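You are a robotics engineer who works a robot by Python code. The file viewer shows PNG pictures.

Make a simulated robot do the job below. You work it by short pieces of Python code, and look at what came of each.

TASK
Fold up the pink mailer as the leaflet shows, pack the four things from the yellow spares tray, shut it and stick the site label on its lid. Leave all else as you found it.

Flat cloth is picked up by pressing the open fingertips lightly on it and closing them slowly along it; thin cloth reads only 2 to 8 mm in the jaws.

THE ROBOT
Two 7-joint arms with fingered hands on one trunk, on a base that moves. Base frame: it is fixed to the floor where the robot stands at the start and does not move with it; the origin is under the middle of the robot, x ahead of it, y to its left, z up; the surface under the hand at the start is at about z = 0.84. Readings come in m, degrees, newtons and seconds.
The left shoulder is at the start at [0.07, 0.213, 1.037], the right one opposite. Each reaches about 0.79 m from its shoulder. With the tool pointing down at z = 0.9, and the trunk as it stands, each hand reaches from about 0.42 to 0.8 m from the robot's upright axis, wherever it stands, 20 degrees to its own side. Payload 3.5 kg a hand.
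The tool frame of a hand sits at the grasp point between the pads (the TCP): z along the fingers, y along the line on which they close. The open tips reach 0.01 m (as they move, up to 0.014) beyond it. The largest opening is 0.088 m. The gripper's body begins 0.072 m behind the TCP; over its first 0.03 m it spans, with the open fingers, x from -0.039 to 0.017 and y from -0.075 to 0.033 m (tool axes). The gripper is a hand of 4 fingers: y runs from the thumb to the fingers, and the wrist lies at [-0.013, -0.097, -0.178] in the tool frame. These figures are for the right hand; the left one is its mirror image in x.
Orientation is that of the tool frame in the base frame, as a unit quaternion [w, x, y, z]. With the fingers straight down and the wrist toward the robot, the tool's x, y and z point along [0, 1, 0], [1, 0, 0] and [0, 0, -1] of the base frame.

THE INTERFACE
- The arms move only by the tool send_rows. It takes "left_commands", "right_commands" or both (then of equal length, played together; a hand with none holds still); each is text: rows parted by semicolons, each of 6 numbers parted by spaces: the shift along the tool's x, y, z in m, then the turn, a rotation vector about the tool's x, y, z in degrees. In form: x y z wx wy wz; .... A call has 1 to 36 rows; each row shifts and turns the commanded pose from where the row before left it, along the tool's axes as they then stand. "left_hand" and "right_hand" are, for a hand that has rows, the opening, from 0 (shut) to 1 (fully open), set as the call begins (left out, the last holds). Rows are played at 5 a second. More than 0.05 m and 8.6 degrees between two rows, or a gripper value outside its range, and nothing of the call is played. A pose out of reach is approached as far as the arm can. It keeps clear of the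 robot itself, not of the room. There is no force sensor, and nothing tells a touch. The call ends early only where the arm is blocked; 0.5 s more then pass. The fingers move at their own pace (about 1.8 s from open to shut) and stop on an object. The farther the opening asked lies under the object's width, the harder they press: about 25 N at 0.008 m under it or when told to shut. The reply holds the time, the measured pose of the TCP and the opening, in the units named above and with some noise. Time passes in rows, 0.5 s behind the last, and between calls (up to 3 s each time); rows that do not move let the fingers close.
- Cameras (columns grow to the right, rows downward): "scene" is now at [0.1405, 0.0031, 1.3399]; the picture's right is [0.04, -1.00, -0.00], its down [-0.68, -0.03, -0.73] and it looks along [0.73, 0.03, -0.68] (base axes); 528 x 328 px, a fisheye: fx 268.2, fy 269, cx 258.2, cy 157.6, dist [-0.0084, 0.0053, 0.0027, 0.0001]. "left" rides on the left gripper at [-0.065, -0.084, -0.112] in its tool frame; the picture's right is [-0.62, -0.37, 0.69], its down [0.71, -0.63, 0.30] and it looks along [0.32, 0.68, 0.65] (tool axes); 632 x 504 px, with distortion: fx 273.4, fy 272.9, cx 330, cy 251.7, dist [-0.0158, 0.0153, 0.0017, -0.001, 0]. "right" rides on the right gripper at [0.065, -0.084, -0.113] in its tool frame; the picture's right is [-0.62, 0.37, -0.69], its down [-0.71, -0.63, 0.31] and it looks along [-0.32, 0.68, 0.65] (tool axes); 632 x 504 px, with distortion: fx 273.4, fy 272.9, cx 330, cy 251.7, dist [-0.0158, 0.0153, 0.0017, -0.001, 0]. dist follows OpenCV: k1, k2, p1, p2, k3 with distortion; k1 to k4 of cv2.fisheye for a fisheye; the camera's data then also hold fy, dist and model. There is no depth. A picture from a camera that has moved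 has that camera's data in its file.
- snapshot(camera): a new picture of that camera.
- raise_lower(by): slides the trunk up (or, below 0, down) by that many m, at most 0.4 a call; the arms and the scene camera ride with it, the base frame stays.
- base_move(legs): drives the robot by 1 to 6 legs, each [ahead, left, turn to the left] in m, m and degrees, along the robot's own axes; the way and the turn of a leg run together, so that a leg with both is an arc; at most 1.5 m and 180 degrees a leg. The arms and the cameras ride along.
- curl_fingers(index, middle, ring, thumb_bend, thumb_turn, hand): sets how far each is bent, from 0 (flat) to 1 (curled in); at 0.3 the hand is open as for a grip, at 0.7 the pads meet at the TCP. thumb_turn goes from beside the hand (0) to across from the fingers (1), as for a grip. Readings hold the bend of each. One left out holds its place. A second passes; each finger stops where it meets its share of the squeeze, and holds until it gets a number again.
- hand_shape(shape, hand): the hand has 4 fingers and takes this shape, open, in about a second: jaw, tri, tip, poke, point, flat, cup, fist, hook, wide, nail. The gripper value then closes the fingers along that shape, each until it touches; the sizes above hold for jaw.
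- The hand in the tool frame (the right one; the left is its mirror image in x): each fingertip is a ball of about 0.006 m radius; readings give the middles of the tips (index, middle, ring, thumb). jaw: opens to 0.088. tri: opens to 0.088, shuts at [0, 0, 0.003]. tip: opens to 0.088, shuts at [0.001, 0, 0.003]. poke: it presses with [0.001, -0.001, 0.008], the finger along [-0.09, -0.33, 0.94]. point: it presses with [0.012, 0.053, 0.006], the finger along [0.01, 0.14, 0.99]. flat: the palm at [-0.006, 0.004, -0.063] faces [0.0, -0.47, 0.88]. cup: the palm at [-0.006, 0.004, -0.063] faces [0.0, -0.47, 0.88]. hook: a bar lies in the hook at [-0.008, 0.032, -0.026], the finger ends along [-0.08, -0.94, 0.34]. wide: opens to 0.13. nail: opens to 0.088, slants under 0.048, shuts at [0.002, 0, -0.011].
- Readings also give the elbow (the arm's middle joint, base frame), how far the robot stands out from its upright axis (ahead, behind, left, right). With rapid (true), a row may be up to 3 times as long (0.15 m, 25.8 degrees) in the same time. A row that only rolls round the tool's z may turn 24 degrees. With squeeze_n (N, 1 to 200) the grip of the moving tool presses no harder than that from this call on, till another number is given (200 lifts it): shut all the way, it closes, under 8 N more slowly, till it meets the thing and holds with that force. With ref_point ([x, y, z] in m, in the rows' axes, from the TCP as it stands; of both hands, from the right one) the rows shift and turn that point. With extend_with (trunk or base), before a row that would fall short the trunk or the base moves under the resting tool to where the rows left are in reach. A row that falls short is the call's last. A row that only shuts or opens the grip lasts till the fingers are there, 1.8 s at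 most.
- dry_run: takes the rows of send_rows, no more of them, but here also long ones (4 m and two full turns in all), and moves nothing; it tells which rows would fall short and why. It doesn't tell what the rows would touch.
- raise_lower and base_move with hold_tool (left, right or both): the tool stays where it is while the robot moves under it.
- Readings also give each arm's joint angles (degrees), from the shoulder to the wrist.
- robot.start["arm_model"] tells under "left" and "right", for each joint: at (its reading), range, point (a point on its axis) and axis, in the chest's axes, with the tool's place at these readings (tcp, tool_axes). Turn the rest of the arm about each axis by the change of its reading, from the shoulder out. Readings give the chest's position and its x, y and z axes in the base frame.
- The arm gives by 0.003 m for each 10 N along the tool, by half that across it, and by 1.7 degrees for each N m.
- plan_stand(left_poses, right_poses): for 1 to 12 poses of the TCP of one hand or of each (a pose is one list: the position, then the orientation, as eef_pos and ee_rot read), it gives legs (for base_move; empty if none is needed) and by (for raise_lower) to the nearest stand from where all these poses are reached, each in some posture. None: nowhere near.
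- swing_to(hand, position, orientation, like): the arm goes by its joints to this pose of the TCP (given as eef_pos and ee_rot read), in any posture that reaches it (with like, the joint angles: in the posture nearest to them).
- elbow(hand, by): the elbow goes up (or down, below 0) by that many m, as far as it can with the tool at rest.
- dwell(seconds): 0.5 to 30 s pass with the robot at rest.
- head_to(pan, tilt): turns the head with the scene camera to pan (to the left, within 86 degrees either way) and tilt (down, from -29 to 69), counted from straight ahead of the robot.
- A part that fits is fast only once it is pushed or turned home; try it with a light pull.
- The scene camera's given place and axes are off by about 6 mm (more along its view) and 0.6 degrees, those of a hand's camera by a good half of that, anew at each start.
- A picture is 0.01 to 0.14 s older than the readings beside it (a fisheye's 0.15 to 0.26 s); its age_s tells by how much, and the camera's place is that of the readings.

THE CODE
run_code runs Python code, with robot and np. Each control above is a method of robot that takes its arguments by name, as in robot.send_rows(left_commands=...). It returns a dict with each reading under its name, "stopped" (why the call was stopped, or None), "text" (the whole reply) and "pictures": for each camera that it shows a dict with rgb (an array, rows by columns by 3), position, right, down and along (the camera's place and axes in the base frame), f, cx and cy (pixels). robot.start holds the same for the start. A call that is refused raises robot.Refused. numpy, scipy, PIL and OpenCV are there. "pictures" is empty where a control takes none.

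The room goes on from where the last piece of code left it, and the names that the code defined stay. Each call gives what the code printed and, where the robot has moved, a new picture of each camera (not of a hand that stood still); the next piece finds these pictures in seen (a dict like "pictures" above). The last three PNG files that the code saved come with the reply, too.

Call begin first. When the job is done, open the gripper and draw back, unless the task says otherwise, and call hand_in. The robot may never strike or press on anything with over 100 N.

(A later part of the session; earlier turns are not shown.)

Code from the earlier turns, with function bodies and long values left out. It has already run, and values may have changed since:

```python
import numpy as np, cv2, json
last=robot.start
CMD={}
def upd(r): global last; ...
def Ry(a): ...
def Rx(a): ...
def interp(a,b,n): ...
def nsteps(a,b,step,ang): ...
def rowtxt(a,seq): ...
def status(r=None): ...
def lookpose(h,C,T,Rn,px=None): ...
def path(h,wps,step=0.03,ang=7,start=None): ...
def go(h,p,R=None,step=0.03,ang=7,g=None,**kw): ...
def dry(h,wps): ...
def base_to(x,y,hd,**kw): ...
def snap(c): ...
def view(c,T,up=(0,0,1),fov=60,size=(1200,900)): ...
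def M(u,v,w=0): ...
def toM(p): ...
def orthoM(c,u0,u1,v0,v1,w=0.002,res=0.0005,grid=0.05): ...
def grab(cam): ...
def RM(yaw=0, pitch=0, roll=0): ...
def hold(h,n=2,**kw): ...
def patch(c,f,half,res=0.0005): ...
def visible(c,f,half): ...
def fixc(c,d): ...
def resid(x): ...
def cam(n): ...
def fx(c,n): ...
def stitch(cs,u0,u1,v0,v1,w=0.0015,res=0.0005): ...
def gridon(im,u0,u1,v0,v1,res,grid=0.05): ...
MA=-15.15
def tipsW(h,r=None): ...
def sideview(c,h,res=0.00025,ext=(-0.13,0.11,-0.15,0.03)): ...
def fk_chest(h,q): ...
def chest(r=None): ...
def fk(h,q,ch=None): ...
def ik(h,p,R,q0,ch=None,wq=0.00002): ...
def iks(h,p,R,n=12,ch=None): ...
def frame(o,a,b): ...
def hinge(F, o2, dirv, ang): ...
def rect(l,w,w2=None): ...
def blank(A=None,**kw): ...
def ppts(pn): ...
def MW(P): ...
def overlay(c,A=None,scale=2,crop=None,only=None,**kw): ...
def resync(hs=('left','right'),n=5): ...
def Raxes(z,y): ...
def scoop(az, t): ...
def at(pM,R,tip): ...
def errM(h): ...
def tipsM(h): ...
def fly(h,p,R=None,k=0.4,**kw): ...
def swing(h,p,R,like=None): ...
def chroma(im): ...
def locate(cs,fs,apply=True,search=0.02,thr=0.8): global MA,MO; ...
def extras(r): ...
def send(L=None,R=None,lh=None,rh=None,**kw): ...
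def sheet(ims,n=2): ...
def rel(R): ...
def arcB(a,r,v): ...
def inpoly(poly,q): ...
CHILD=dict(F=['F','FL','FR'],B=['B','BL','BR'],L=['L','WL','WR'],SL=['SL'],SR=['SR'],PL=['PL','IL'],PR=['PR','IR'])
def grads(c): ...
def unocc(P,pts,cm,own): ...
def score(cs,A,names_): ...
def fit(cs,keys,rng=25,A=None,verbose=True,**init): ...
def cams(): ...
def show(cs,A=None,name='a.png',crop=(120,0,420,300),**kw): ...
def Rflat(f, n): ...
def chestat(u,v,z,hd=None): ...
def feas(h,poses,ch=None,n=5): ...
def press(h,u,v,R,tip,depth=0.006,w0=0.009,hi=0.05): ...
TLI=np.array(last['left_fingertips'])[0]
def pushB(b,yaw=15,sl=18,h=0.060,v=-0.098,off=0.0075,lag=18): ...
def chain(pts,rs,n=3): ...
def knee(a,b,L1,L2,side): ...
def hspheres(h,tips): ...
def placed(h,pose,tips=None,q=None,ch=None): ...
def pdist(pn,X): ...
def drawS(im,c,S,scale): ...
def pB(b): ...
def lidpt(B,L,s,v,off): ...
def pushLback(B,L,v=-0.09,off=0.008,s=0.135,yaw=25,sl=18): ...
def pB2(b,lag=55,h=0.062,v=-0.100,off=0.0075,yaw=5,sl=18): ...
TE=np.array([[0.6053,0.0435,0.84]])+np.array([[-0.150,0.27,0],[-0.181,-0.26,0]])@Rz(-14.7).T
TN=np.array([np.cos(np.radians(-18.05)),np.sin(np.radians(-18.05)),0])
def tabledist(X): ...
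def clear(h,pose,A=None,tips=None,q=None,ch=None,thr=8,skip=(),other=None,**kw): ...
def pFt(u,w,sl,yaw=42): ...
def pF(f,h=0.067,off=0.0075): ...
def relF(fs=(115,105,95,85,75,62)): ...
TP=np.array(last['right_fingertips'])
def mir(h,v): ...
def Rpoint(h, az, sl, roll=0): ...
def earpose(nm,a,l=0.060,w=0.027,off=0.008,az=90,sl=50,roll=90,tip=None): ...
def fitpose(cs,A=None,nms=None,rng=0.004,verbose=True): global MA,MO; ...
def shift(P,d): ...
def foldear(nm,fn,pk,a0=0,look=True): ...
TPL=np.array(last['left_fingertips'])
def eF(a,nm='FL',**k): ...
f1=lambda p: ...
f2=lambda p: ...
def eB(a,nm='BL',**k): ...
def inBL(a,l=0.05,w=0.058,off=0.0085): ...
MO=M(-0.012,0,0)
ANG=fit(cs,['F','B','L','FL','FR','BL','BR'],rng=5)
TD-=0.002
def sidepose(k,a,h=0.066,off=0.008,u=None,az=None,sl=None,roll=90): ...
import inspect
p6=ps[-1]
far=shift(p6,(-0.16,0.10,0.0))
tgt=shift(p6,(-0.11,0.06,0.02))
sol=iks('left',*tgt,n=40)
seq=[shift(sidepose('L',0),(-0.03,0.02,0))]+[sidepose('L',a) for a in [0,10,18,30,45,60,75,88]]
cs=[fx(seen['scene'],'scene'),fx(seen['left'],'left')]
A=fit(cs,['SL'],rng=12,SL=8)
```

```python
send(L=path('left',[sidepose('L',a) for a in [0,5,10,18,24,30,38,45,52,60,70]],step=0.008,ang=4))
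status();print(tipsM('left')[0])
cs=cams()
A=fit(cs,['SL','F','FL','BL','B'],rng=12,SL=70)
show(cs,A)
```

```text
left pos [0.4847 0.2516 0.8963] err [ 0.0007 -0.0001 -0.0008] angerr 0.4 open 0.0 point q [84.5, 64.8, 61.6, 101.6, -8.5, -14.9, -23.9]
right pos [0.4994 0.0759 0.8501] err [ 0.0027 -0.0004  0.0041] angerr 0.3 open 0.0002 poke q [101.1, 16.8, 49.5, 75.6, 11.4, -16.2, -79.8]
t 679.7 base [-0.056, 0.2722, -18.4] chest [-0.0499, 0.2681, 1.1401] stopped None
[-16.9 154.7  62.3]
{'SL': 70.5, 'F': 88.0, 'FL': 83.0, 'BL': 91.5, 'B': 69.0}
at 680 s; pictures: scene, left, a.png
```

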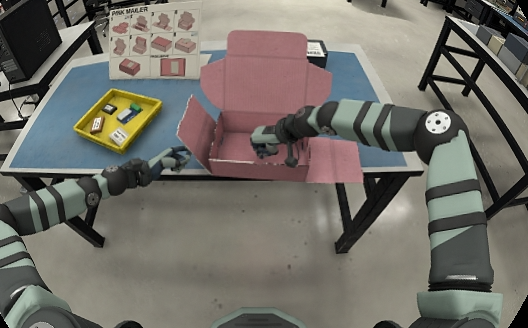

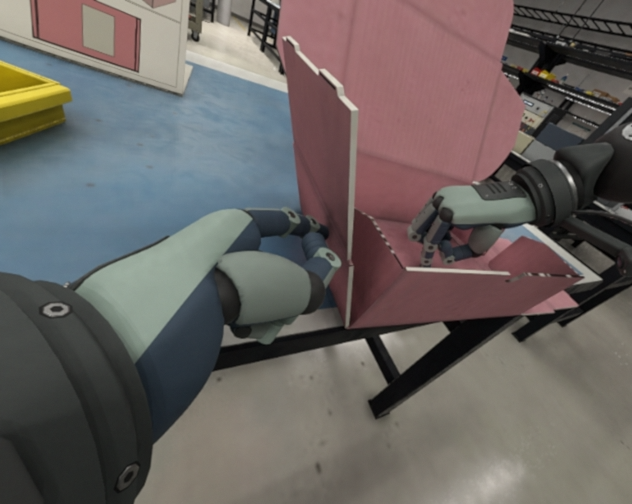

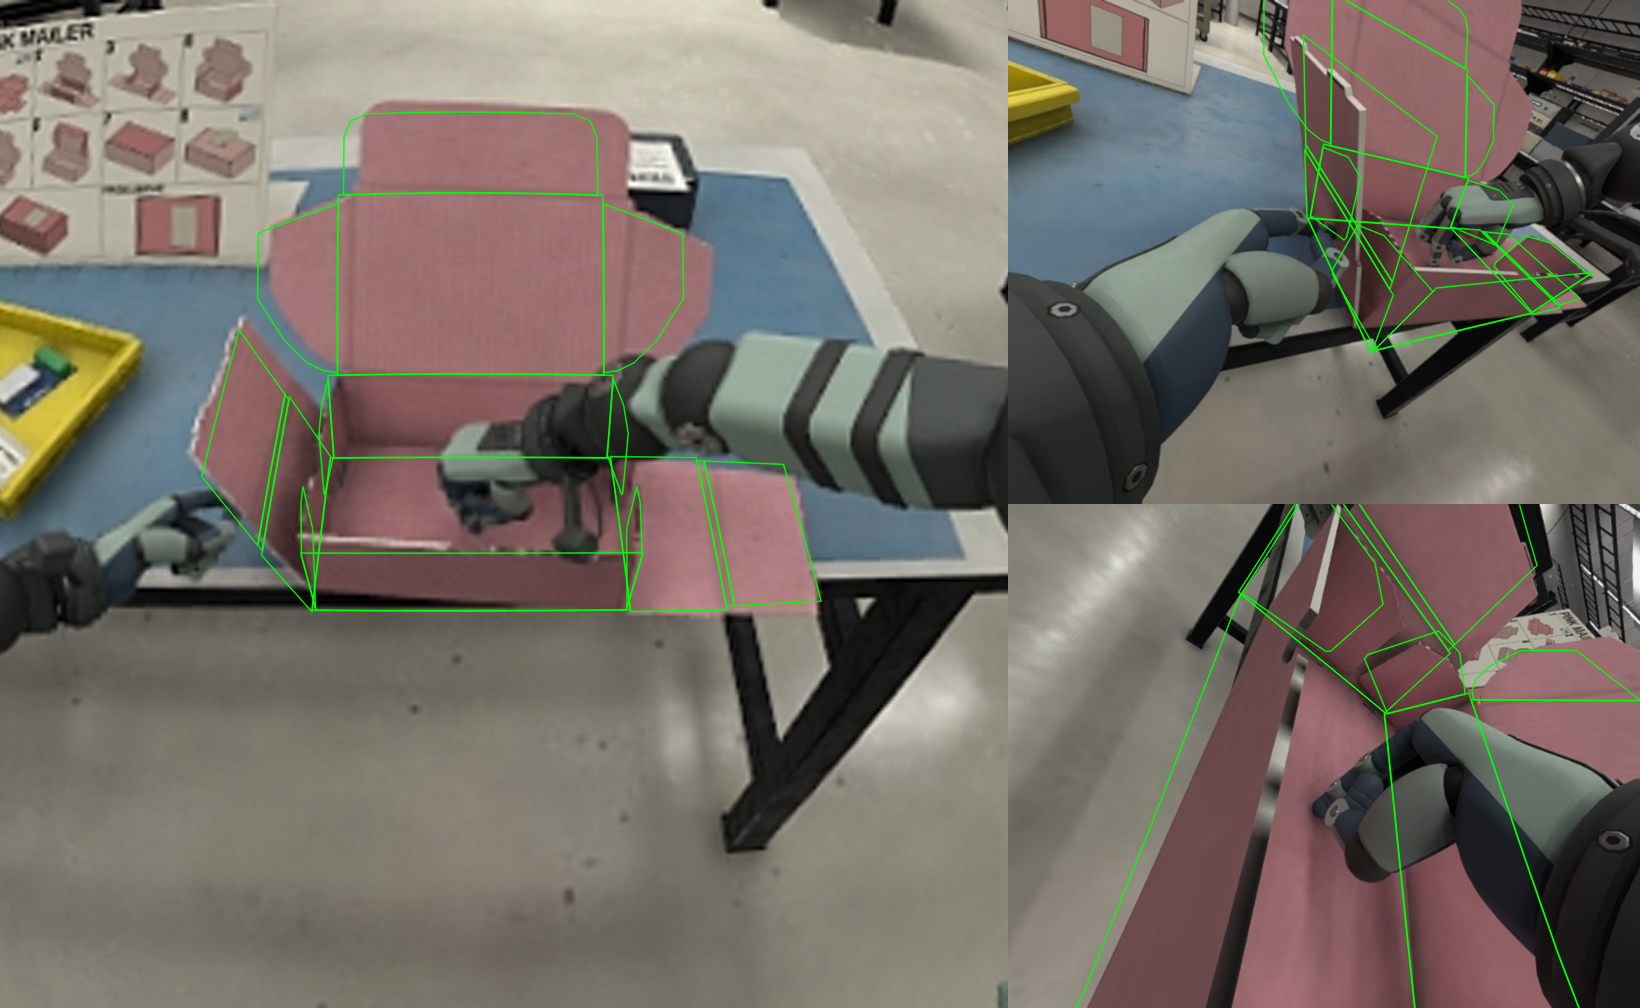

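```python
print(CHILD)
ANG['SL']=66
fitpose(cs,rng=12)
A=fit(cs,['SL','F','FL','BL','B','L'],rng=10)
show(cs,A)
```

```text
{'F': ['F', 'FL', 'FR'], 'B': ['B', 'BL', 'BR'], 'L': ['L', 'WL', 'WR'], 'SL': ['SL'], 'SR': ['SR'], 'PL': ['PL', 'IL'], 'PR': ['PR', 'IR']}
pose d [0. 0.] 0.0
{'SL': 70.5, 'F': 88.0, 'FL': 83.0, 'BL': 91.0, 'B': 69.5, 'L': -20.5}
at 680 s; pictures: a.png
```

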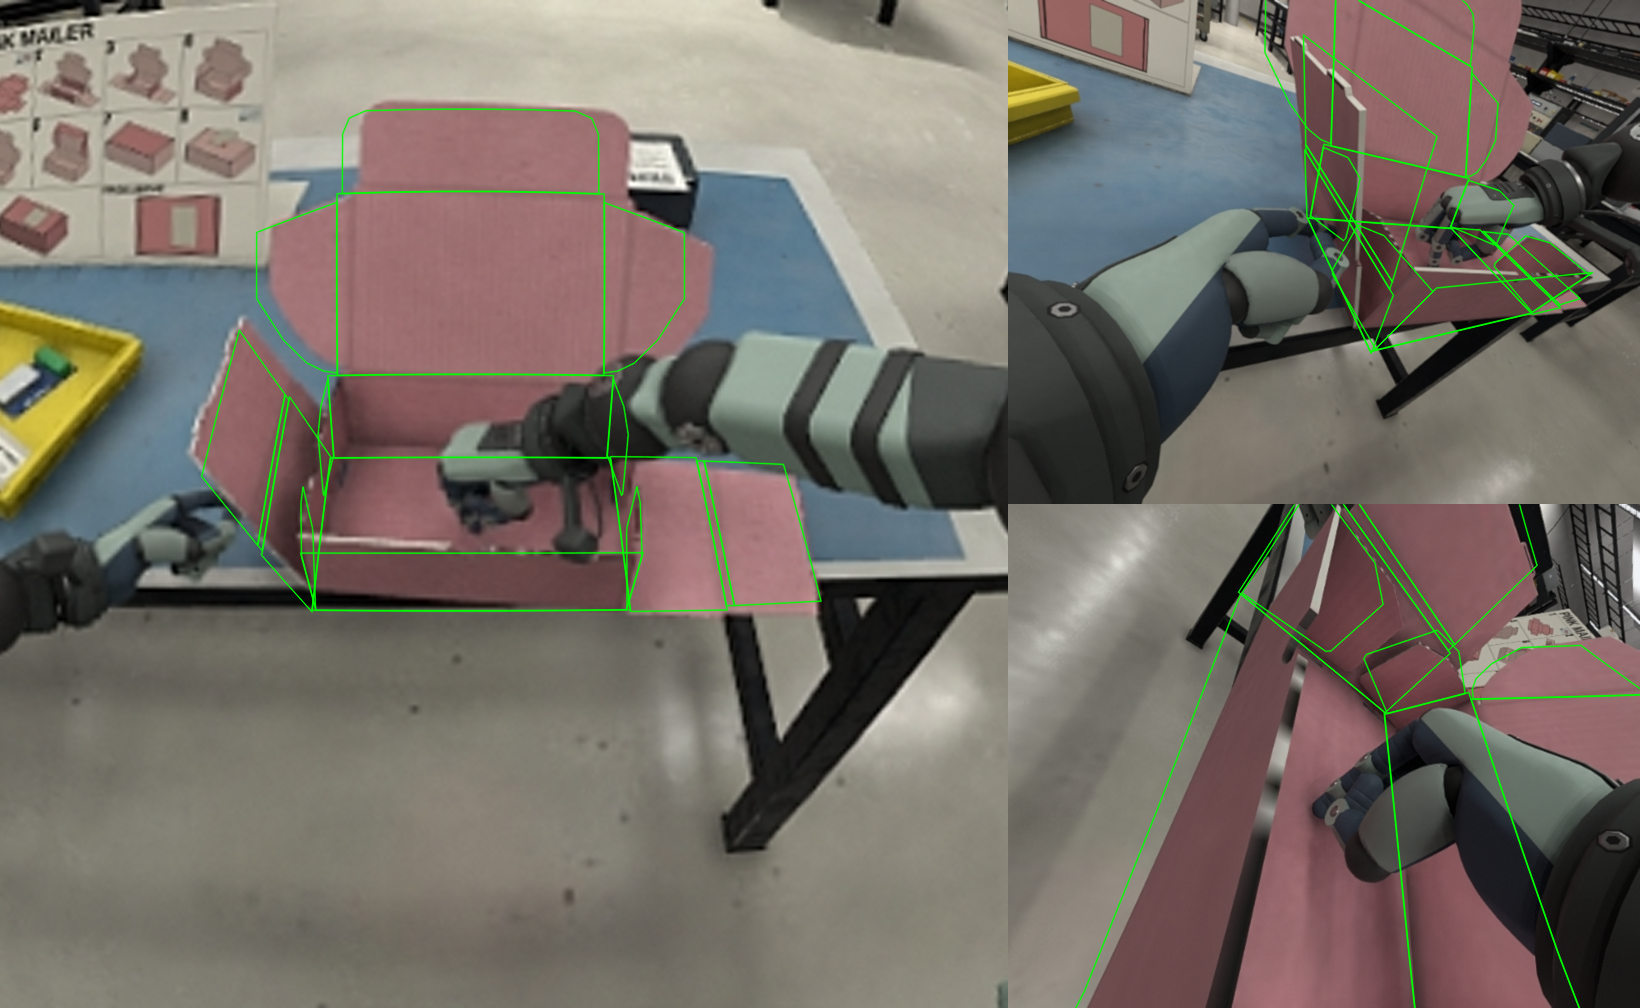

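```python
MO_old,MA_old=MO.copy(),MA
fitpose(cs,rng=0.02,nms=['F','SR','IR','L','WL','WR','floor'] if 'floor' in blank() else None)
print(list(blank().keys()))
fitpose(cs,rng=0.006)
A=fit(cs,['SL','F','FL','BL','B','L'],rng=10)
show(cs,A)
```

```text
pose d [ 8.6 -4.9] -4.77
['base', 'F', 'B', 'FL', 'FR', 'BL', 'BR', 'SL', 'PL', 'IL', 'SR', 'PR', 'IR', 'L', 'WL', 'WR', 'T']
pose d [0. 4.] -0.16
{'SL': 66.0, 'F': 84.0, 'FL': 93.5, 'BL': 89.5, 'B': 84.0, 'L': -26.5}
at 680 s; pictures: a.png
```

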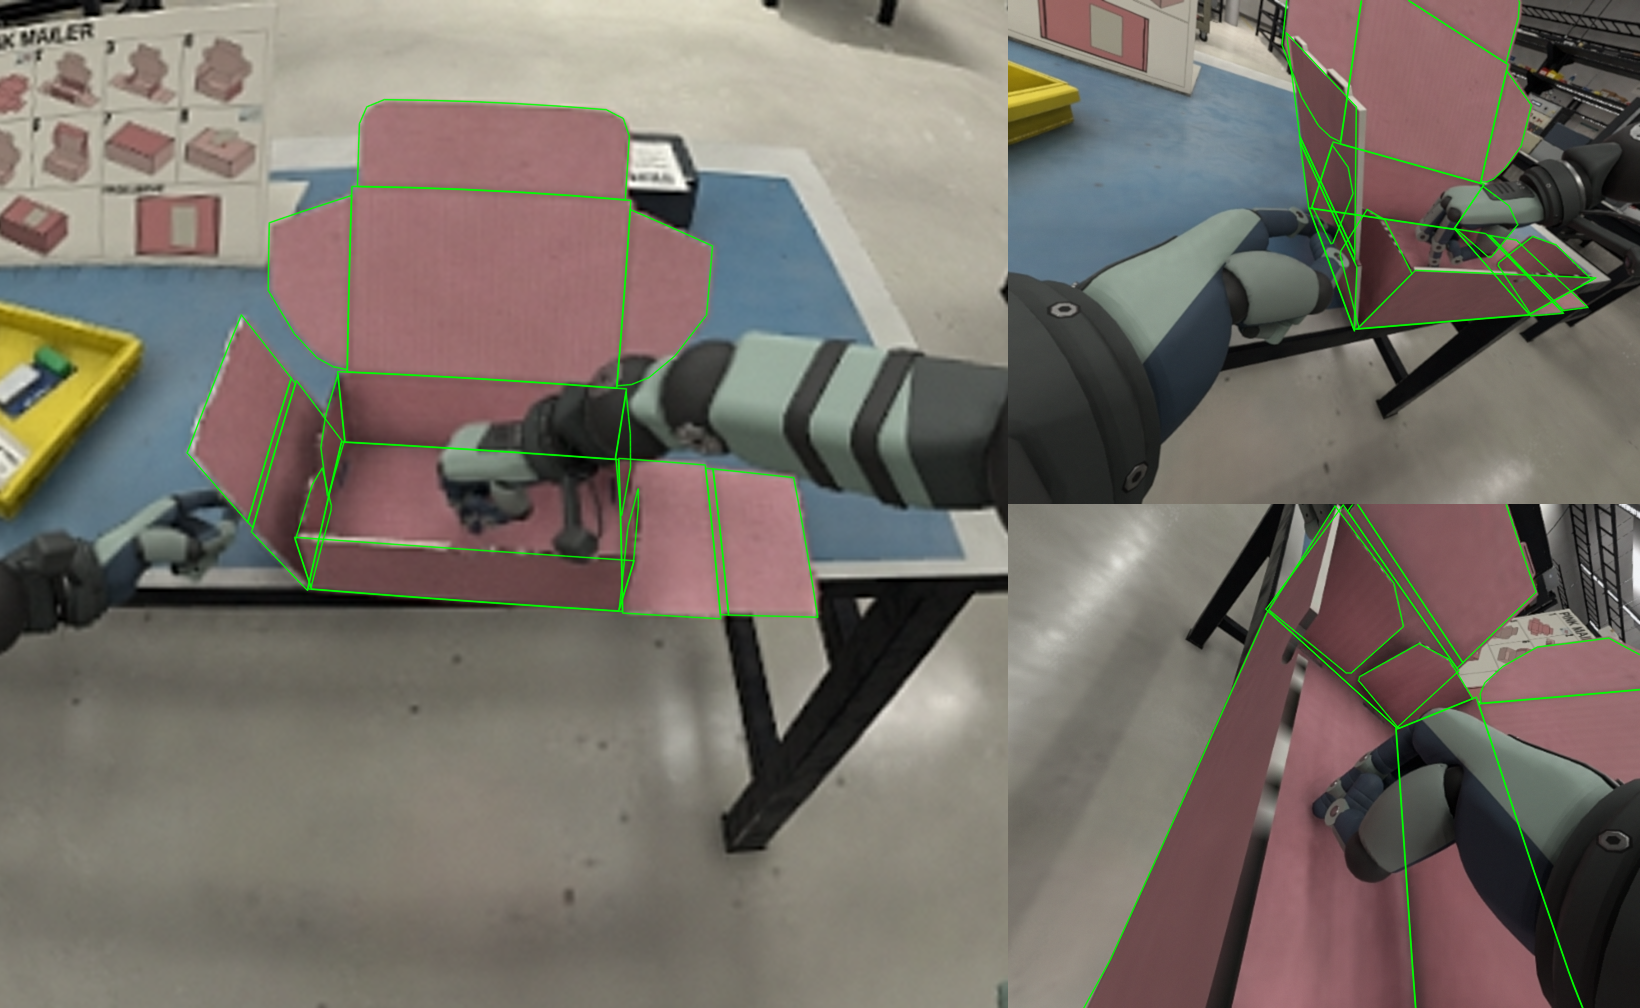

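```python
ANG.update({k:A[k] for k in ['SL','F','FL','BL','B','L']})
print(tipsM('left')[0],tipsM('right')[0])
Rcur=CMD['left'][1]
def sp(k,a,u,R,h=0.066,off=0.0075):
    sv=1 if k=='L' else -1;r=np.radians(a)
    return at((u,sv*(0.1233+h*np.cos(r)+off*np.sin(r)),0.0015+h*np.sin(r)-off*np.cos(r)),R,TPL[0] if k=='L' else TP[0])
u0=tipsM('left')[0][0]/1000
ps=[sp('L',a,u0,Rcur) for a in [70,75,80,85,88]]
for p,a in zip(ps,[70,75,80,85,88]): print(clear('left',p,SL=a,thr=5))
send(L=path('left',ps,step=0.004))
print(tipsM('left')[0],errM('left'),errM('right'))
cs=cams()
fitpose(cs,A={**ANG,'SL':86},rng=0.006)
A=fit(cs,['SL','F','FL','BL','B','L'],rng=10,SL=86)
show(cs,A)
```

```text
[-39.2 152.8  62.3] [-13.9  -4.7   9.2]
index/SL:0 index/PL:5
index/SL:0
index/SL:1
index/SL:1
index/SL:1
[-37.2 135.3  68.9] [-0.7  1.6  0.4] [0.5 0.  3. ]
pose d [-0. -1.] 0.0
{'SL': 83.0, 'F': 84.0, 'FL': 91.0, 'BL': 91.0, 'B': 82.5, 'L': -23.0}
at 682 s; pictures: scene, left, a.png
```

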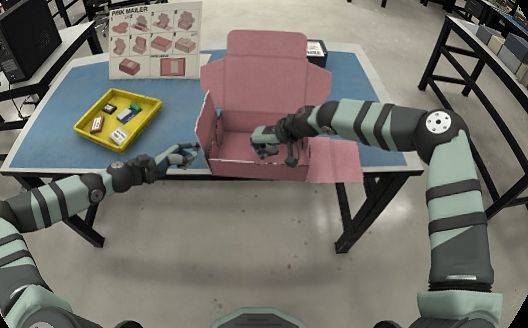

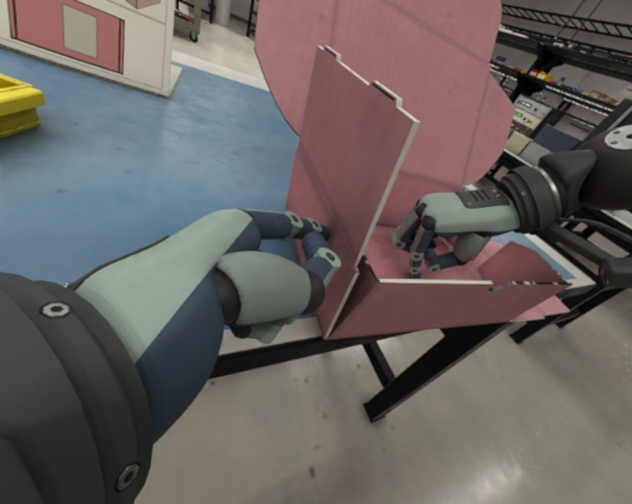

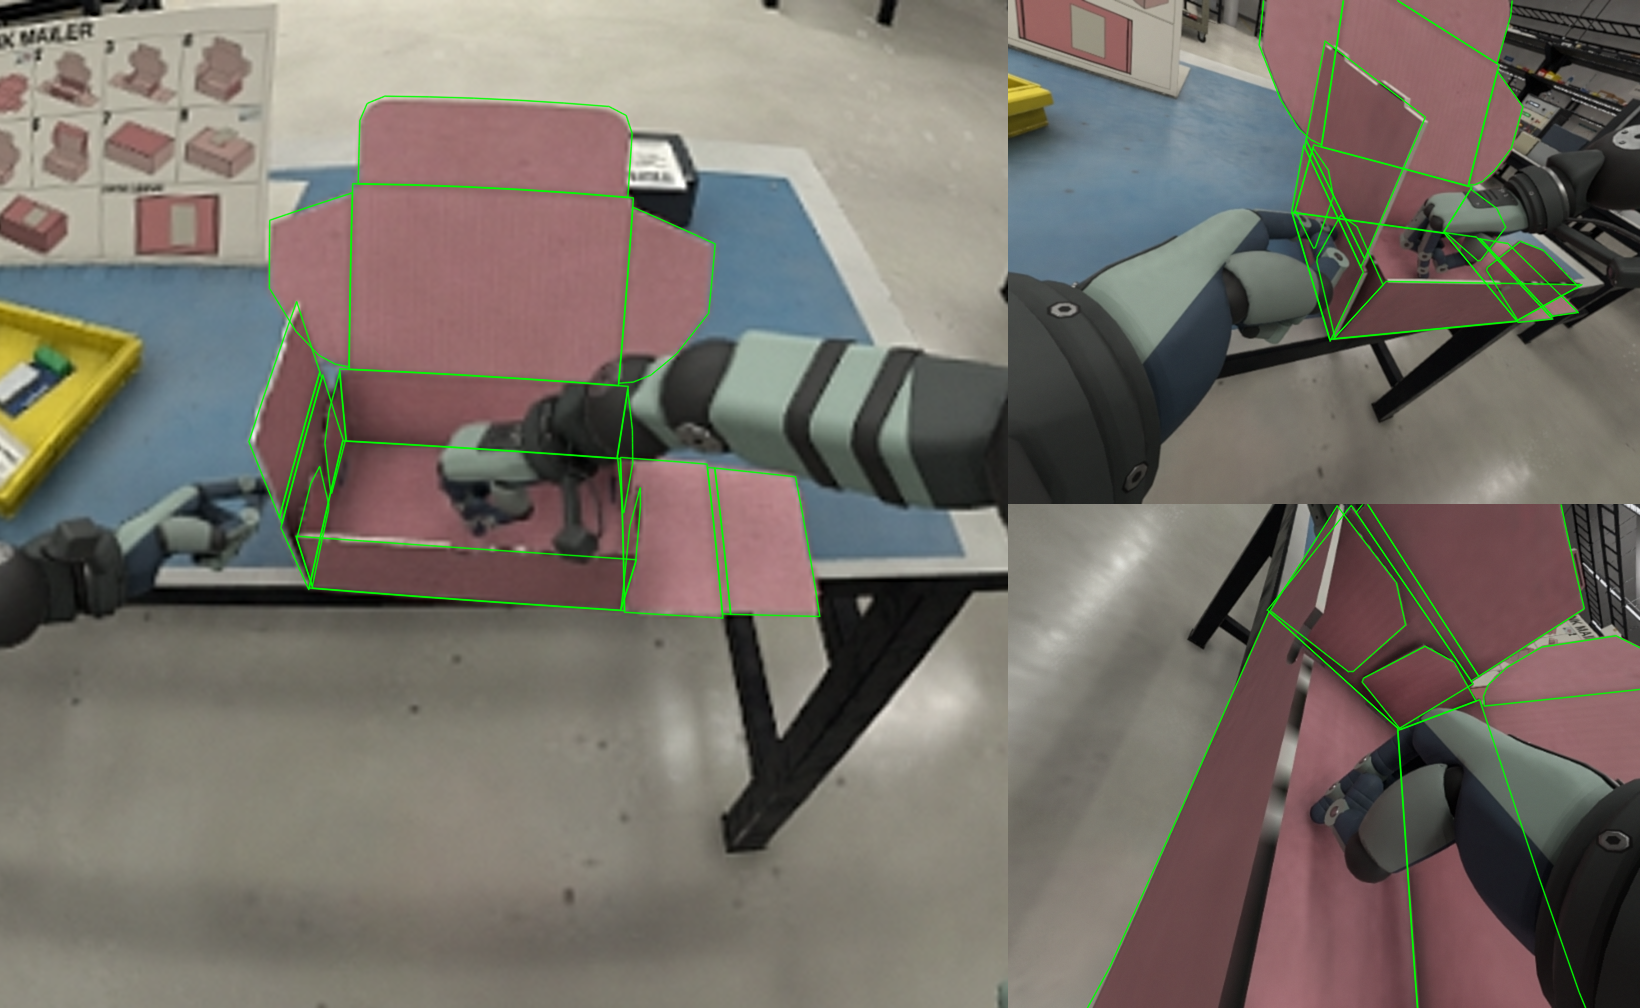

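```python
ps=[sp('L',a,u0,Rcur) for a in [90,92,94]]
send(L=path('left',ps,step=0.002)+[ps[-1]]*3)
print(tipsM('left')[0],errM('left'),errM('right'))
cs=cams()
fitpose(cs,A={**ANG,'SL':89},rng=0.004)
A=fit(cs,['SL','F','FL','BL','B','L'],rng=8,SL=89)
show(cs,A)
```

```text
[-38.1 127.3  70.1] [0.2 0.3 0. ] [ 1.5 -0.8  2.6]
pose d [ 1.3 -2.3] 0.0
{'SL': 88.5, 'F': 84.0, 'FL': 91.0, 'BL': 87.0, 'B': 84.0, 'L': -25.5}
at 684 s; pictures: scene, left, a.png
```

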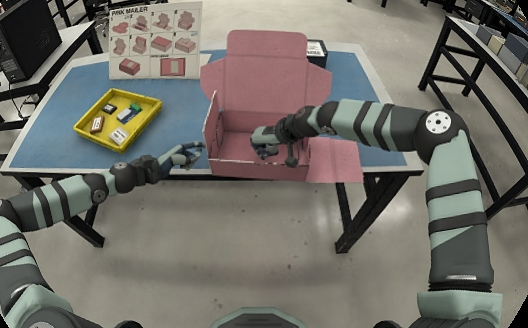

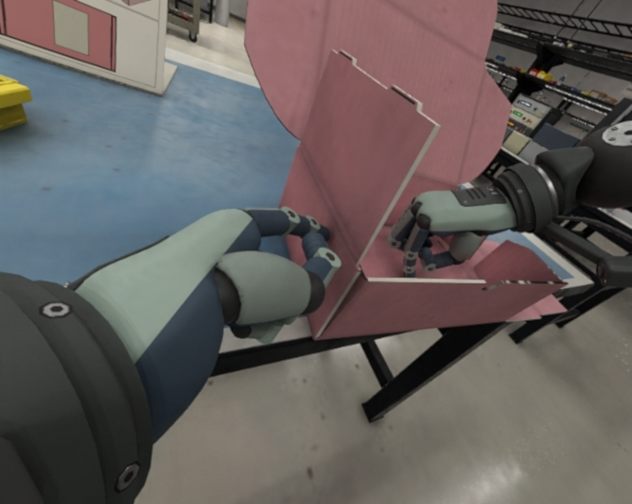

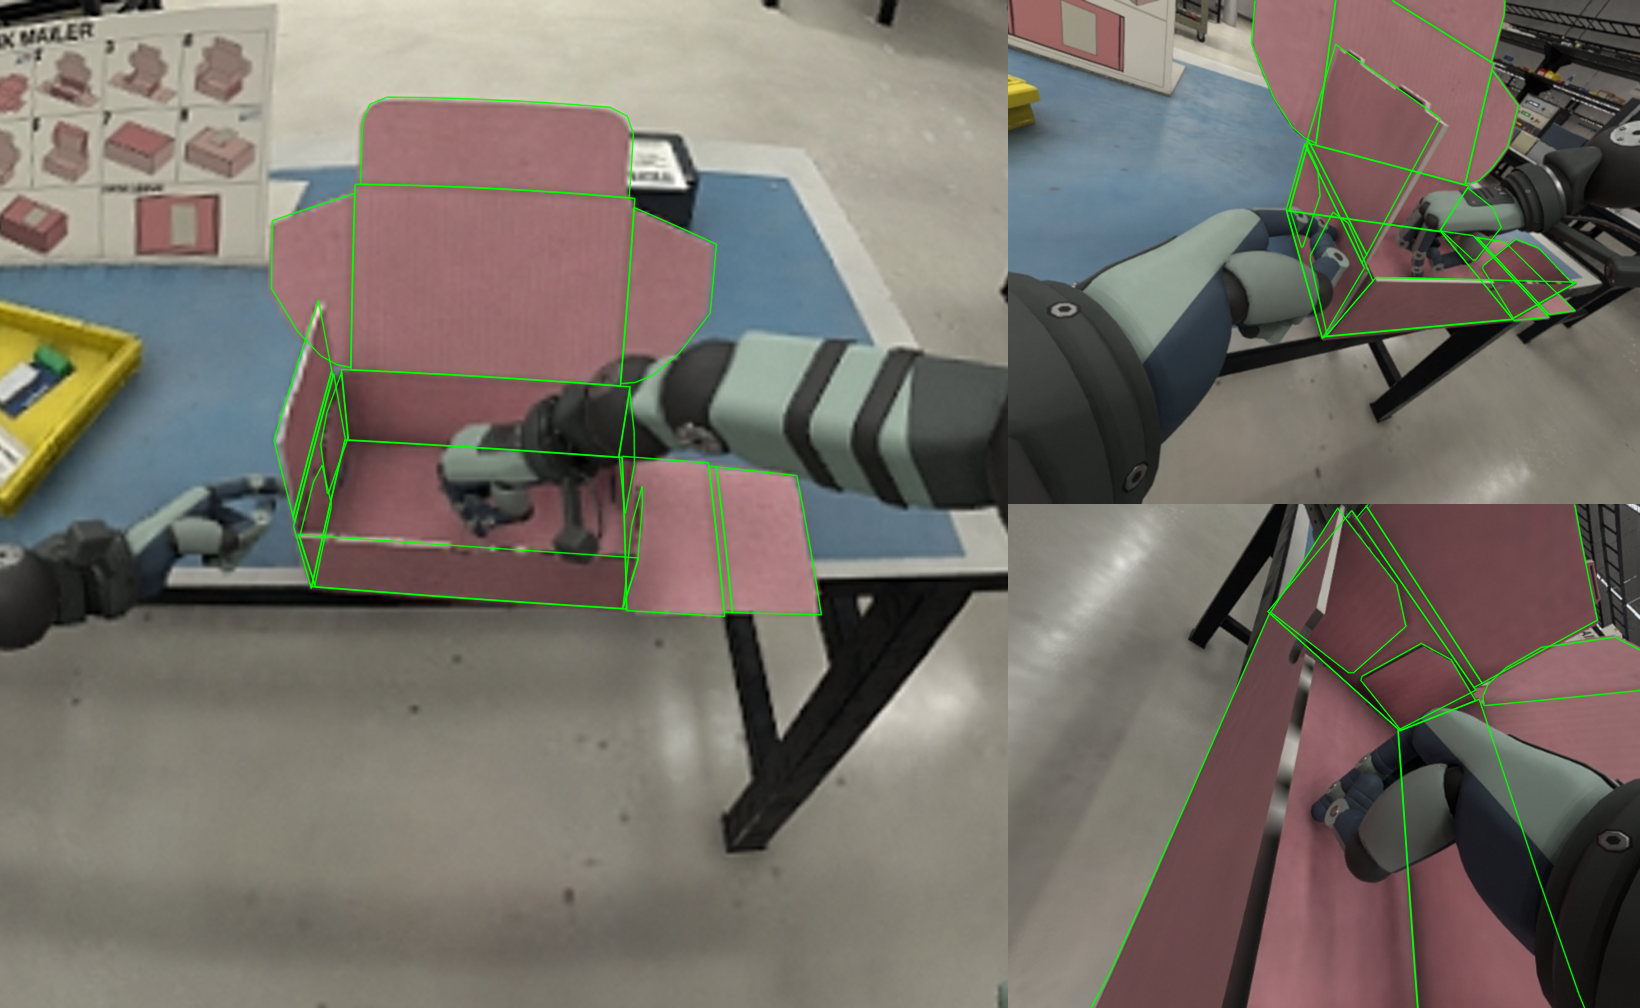

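```python
ps=[sp('L',a,u0,Rcur,off=0.010) for a in [85,75,65,55,45]]
send(L=path('left',ps,step=0.008))
p=CMD['left']
fly('left',*shift(p,(-0.035,0.06,0.0)))
cs=cams()
fitpose(cs,A={**ANG,'SL':55},rng=0.004,nms=['F','SR','IR','L','WL','WR','base'])
A=fit(cs,['SL'],rng=25,SL=55)
A=fit(cs,['F','FL','BL','B','L','SL','PL'],rng=6,A=A)
show(cs,A);status()
```

```text
pose d [0. 3.] 0.42
{'SL': 62.0}
{'F': 82.0, 'FL': 97.0, 'BL': 93.5, 'B': 83.5, 'L': -24.0, 'SL': 62.0, 'PL': -7.5}
left pos [0.4888 0.3394 0.8769] err [ 0.0001 -0.0001 -0.0003] angerr 0.1 open 0.0803 point q [82.7, 73.1, 59.2, 95.4, -10.7, -28.9, -27.3]
right pos [0.4977 0.0749 0.8487] err [ 0.001  -0.0014  0.0027] angerr 0.2 open 0.0002 poke q [101.2, 16.8, 49.4, 75.7, 11.7, -16.5, -79.7]
t 687.7 base [-0.056, 0.2722, -18.4] chest [-0.0527, 0.2674, 1.1381] stopped None
at 688 s; pictures: scene, left, a.png
```

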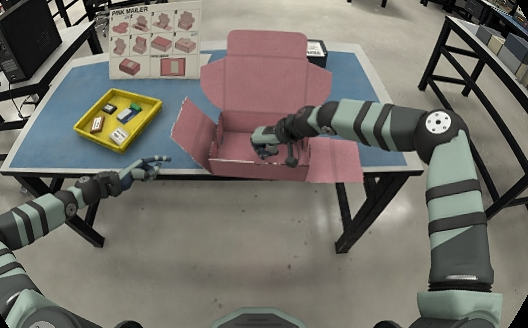

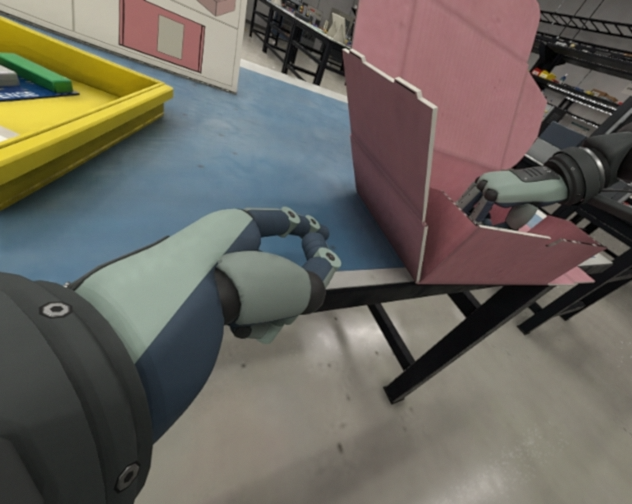

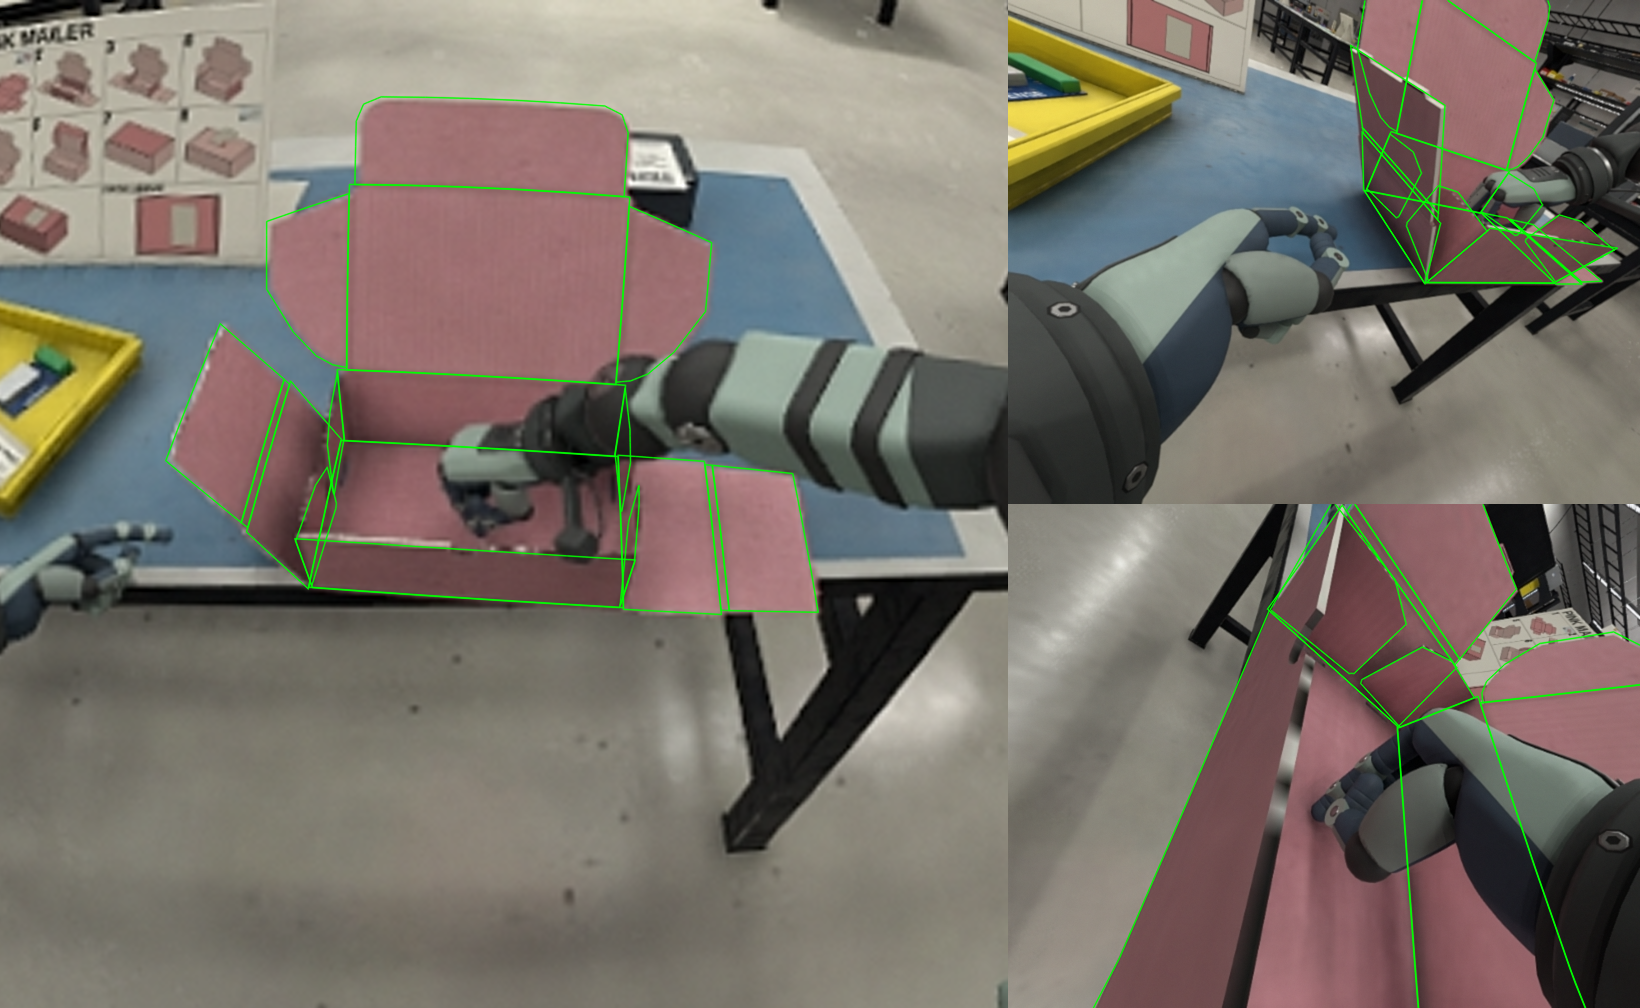

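```python
ANG.update(SL=60,PL=-3,F=83,FL=91,BL=90,B=83,L=-24)
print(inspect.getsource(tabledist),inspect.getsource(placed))
print('edge u at v=0.19,-0.19:',[ (toM(TE+TD*s)*1000).round() for s in np.linspace(-0.5,0.5,11)] if len(TE)==3 else (TE,TD,TN))
go('right',*shift(CMD['right'],(0,0,0.02)),step=0.01)
fly('right',*shift(CMD['right'],(0,0,0.12)))
status()
```

```text
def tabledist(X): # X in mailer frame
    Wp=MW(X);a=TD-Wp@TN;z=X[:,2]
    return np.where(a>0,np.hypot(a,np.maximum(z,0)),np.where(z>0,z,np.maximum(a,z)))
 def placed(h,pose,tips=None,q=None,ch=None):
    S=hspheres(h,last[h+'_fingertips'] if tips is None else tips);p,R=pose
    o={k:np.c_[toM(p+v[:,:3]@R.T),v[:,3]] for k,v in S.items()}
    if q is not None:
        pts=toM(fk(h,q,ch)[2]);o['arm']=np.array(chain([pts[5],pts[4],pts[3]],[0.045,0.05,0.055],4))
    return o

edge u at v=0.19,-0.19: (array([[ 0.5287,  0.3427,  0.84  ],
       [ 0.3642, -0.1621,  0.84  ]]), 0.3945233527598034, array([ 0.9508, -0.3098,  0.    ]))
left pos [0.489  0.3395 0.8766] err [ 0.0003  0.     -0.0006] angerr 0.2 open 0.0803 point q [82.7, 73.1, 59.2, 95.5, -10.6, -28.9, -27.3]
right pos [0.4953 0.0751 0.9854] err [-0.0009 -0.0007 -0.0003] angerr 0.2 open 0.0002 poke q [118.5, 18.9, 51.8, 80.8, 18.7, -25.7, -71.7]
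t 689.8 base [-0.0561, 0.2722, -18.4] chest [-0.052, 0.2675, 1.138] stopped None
at 690 s; pictures: scene, right
```

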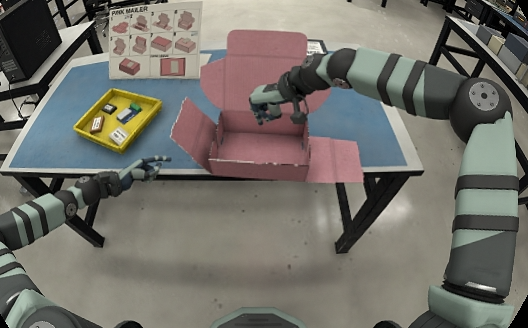

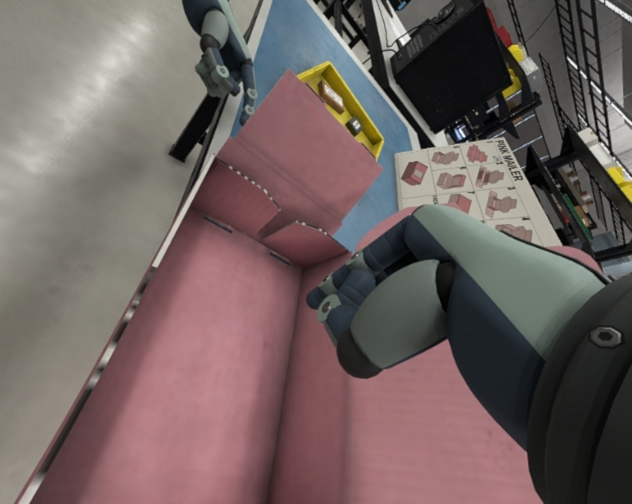

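```python
def edgeu(v):
    a=M(0,v,0)@TN; b=M(1,v,0)@TN; return (TD-a)/(b-a)
print([round(edgeu(v)*1000) for v in (0.12,0,-0.12,-0.19)])
def sR(a): return sidepose('R',a,u=np.interp(a,[0,18,50],[-0.064,-0.062,-0.05]),az=np.interp(a,[0,18,60],[45,45,72]),sl=np.interp(a,[0,18,50,90],[0,0,12,20]))
angs=[0,10,18,30,45,60,75,90]
pre=shift(sR(0),(-0.035,-0.025,-0.003))
pre2=shift(sR(0),(-0.11,-0.07,0.02))
tp=[list(t) for t in TP]
for a in angs: print(a,clear('right',sR(a),tips=tp,SR=a,thr=6))
print(feas('right',[pre2,pre]+[sR(a) for a in angs]))
HOLD=RM(-65,5)
hp=at((-0.035,0.0,0.009),HOLD,TLI)
print(feas('left',[at((-0.035,0.0,0.15),HOLD,TLI),hp]))
pk=[[-x,y,z] for x,y,z in last['right_fingertips']]
for m,q,e in iks('left',*hp,n=8)[:4]: print(np.round(q),clear('left',hp,tips=pk,q=q,thr=25))
```

```text
[-78, -68, -57, -51]
0 index/IR:-1 index/PR:0 index/SR:0
10 index/SR:1 index/PR:2 index/IR:3
18 index/SR:0 index/PR:4 index/IR:5
30 index/SR:0 thumb/SR:4 index/PR:5 thumb/IR:6 thumb/PR:6
45 index/SR:1 thumb/IR:6 thumb/PR:6
60 index/SR:1
75 index/SR:1
90 index/FR:0 index/SR:1
(array([ 4., 11., 16., 16., 17., 32., 32., 34., 31., 28.]), array([[ 40.,  69.,  51., 117., -80.,  -2., -45.],
       [ 45.,  58.,  57., 105., -73.,   8., -39.],
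       [ 48.,  53.,  60., 102., -68.,  13., -37.],
       [ 50.,  55.,  60., 105., -68.,  13., -38.],
       [ 51.,  56.,  60., 107., -67.,  14., -38.],
       [ 60.,  63.,  58., 111., -52.,   9., -34.],
       [ 71.,  69.,  58., 112., -33.,   2., -29.],
       [ 79.,  70.,  59., 110., -20.,  -7., -26.],
       [ 82.,  70.,  60., 113., -14.,  -2., -26.],
       [ 85.,  69.,  61., 116.,  -9.,   3., -25.]]))
(array([46., 44.]), array([[109.,  23.,  72.,  80.,  38., -23., -87.],
       [ 94.,  21.,  67.,  77.,  27., -15., -94.]]))
[ 93.  21.  68.  77.  28. -15. -95.] index/base:0 index/table:3 thumb/F:20 thumb/base:22 thumb/table:24
[ 94.  21.  67.  77.  27. -15. -94.] index/base:0 index/table:3 thumb/F:20 thumb/base:22 thumb/table:24
[ 97.  20.  61.  77.  22. -16. -90.] index/base:0 index/table:3 thumb/F:20 thumb/base:22 thumb/table:24
[106.  13.  39.  78.   1. -18. -75.] index/base:0 index/table:3 thumb/F:20 thumb/base:22 thumb/table:24
at 690 s; pictures: none, as the robot has not moved
```

```python
Rr=CMD['right'][1];Rl=CMD['left'][1]
wr=[(M(-0.10,-0.10,0.19),Rr),(M(-0.20,-0.28,0.17),Rr)]
wl=[(M(-0.14,0.30,0.10),Rl),(M(-0.17,0.28,0.22),Rl)]
dry('right',wr);dry('left',wl)
send(L=path('left',wl,step=0.04),R=path('right',wr,step=0.04))
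upd(robot.hand_shape(shape='point',hand='right'));upd(robot.hand_shape(shape='poke',hand='left'))
upd(robot.dwell(seconds=1.5))
status();print(last['left_fingertips'],last['right_fingertips'])
```

```text
every row is in reach
every row is in reach
left pos [0.4621 0.3944 1.0619] err [-0.0007 -0.0019  0.0019] angerr 0.2 open 0.0002 poke q [112.4, 94.0, 72.9, 109.8, 30.7, -36.0, -23.7]
right pos [ 0.215  -0.1092  1.0098] err [-0.0003 -0.0023 -0.0002] angerr 0.1 open 0.0002 point q [161.6, 85.3, 38.2, 124.4, 61.6, -30.7, -102.7]
t 697.5 base [-0.056, 0.2722, -18.4] chest [-0.0531, 0.2678, 1.139] stopped None
[[-0.0017, -0.0009, 0.0023], [0.0076, -0.0036, -0.039], [0.0212, -0.0063, -0.046], [-0.0056, -0.0019, -0.0348]] [[0.0117, 0.0526, -0.0002], [-0.0081, -0.0056, -0.048], [-0.021, -0.0087, -0.0521], [0.0151, 0.0262, -0.022]]
at 697 s; pictures: scene, right, left
```

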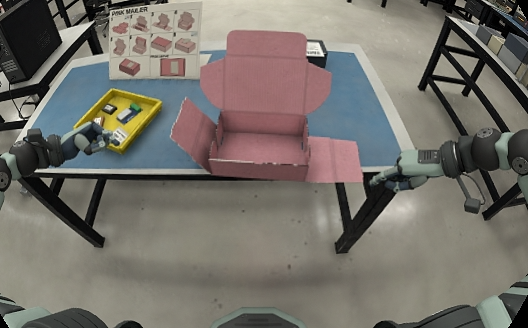

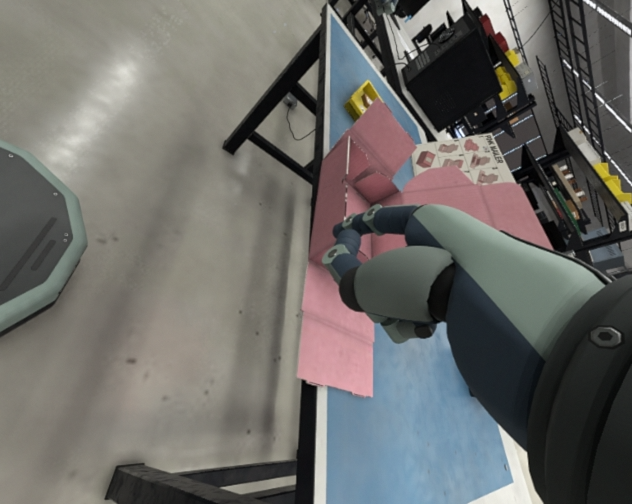

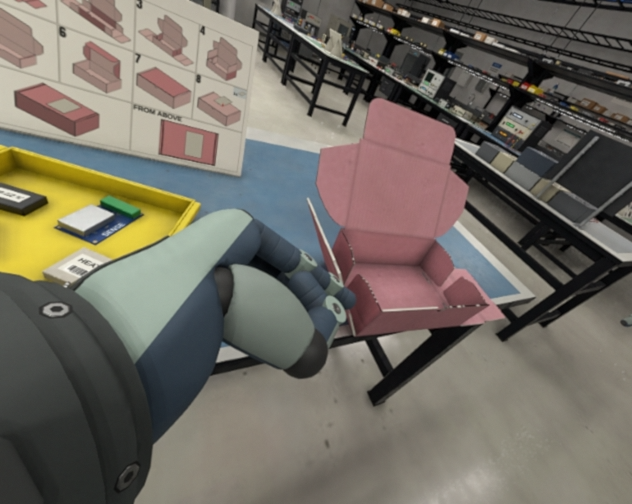

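```python
cs=[fx(seen[k],k) for k in ('scene','left','right')]
fitpose(cs,rng=0.004);ANG=fit(cs,['F','B','FL','FR','BL','BR','SL','PL','L','SR'],rng=6)
pre3=shift(sR(0),(-0.11,-0.09,0.08))
sol=iks('right',*pre3,n=30)
for m,q,e in sol[:10]: print(round(m),np.round(q))
HOLD=RM(-65,5)
wl=[at((-0.12,0.18,0.24),HOLD,TLI),at((-0.035,0.0,0.20),HOLD,TLI)]
dry('left',wl)
```

```text
pose d [-1.7 -0.3] 0.0
{'F': 82.0, 'B': 82.5, 'FL': 88.5, 'FR': 89.0, 'BL': 92.0, 'BR': 88.5, 'SL': 62.5, 'PL': -9.5, 'L': -25.0, 'SR': -1.0}
15 [ 34.  85.  65. 129. -68.  -6. -46.]
15 [ 20.  85.  80. 129. -66.  -6. -46.]
15 [ 11.  85.  90. 129. -65.  -6. -46.]
14 [124. 105. -12. 130. -48.  -9. -49.]
14 [122. 107. -10. 130. -45.  -9. -49.]
13 [120. 113.  -3. 131. -37. -10. -50.]
13 [120. 113.  -2. 131. -37. -10. -50.]
13 [120. 116.  -0. 131. -34. -10. -51.]
13 [121. 123.   5. 131. -24. -11. -53.]
13 [122. 131.  10. 131. -14. -11. -54.]
every row is in reach
at 697 s; pictures: scene
```

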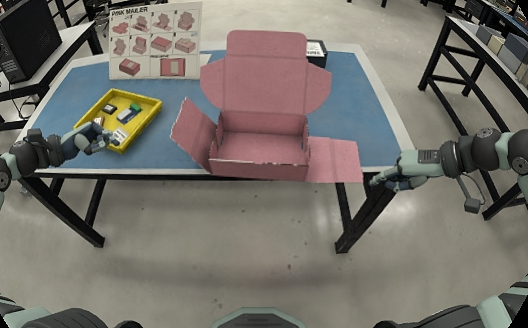

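```python
pre3=shift(sR(0),(-0.11,-0.08,0.04))
try: swing('right',*pre3,like=[35,76,58,121,-72,-4,-45])
except robot.Refused as e: print(e)
status()
dry('right',[pre]+[sR(a) for a in angs])
send(L=path('left',wl,step=0.035))
status()
print(clear('left',hp,q=ik('left',*hp,np.array(last['left_joint angles']))[0],thr=20))
```

```text
left pos [0.4621 0.3945 1.0618] err [-0.0007 -0.0018  0.0018] angerr 0.2 open 0.0002 poke q [111.5, 93.9, 73.7, 109.7, 30.5, -36.1, -23.7]
right pos [ 0.2077 -0.0712  0.8645] err [-0.0006 -0.0002  0.0012] angerr 0.3 open 0.0002 point q [35.9, 75.5, 58.0, 121.4, -75.0, -5.2, -45.9]
t 702.4 base [-0.056, 0.2722, -18.4] chest [-0.0534, 0.2681, 1.1395] stopped None
every row is in reach
left pos [0.4793 0.0877 1.0412] err [ 0.0015  0.0005 -0.0006] angerr 0.3 open 0.0002 poke q [115.5, 22.3, 72.7, 79.0, 41.0, -28.4, -84.0]
right pos [ 0.207  -0.0716  0.8627] err [-0.0013 -0.0006 -0.0006] angerr 0.5 open 0.0002 point q [35.8, 75.6, 57.9, 121.6, -75.2, -5.3, -46.2]
t 707.0 base [-0.0561, 0.2722, -18.4] chest [-0.0527, 0.2671, 1.1385] stopped None
index/base:-1 index/table:2
at 707 s; pictures: scene, right, left
```

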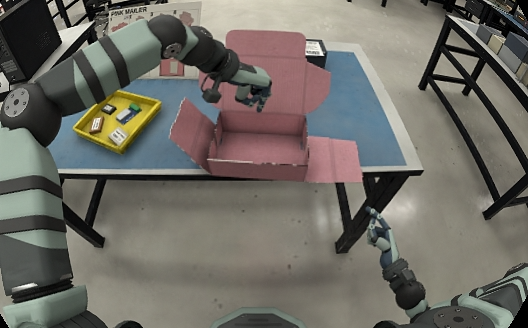

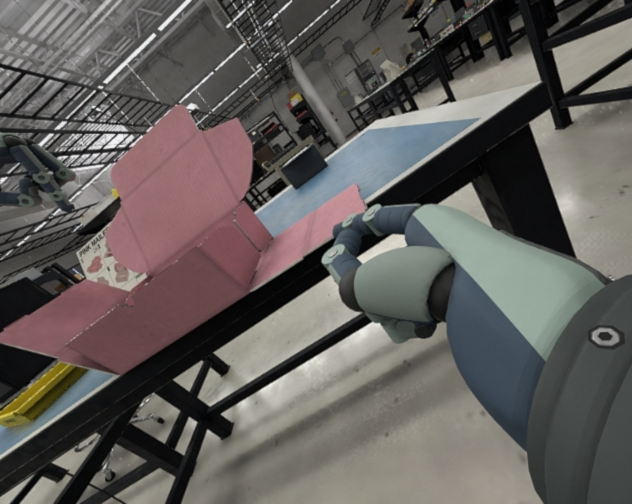

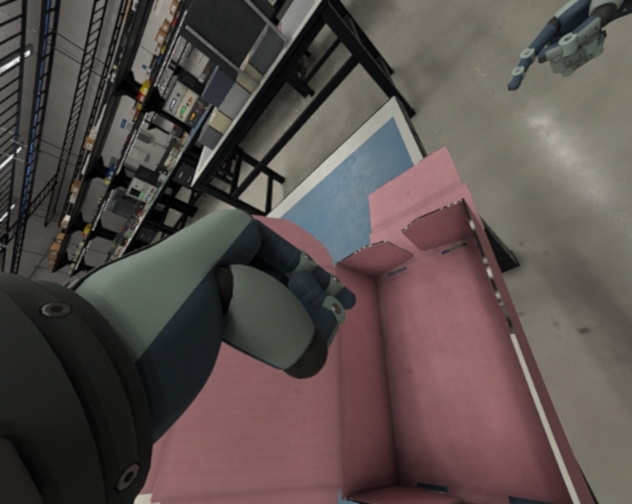

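```python
press('left',-0.035,-0.01,HOLD,TLI,depth=0.007,hi=0.07)
fly('right',*shift(sR(0),(-0.035,-0.025,-0.004)))
print(tipsM('right')[0])
fly('right',*shift(sR(0),(0,0,-0.003)),step=0.01)
print(tipsM('right')[0]);status()
```

```text
press left [ 0.7 -1.   6.6] [-35.6  -7.9   8.2]
[ -97.2 -218.5   -9.2]
[ -64.  -193.1   -7. ]
left pos [0.4745 0.0782 0.8516] err [0.0006 0.0002 0.0078] angerr 0.5 open 0.0002 poke q [94.6, 20.1, 64.9, 77.9, 24.7, -13.8, -92.2]
right pos [ 0.3389 -0.0399  0.8213] err [-0.0012  0.0004  0.0006] angerr 0.2 open 0.0002 point q [42.1, 54.3, 67.2, 102.2, -65.8, 10.5, -39.0]
t 714.5 base [-0.0561, 0.2722, -18.4] chest [-0.0535, 0.2681, 1.1404] stopped None
at 714 s; pictures: scene, right, left
```

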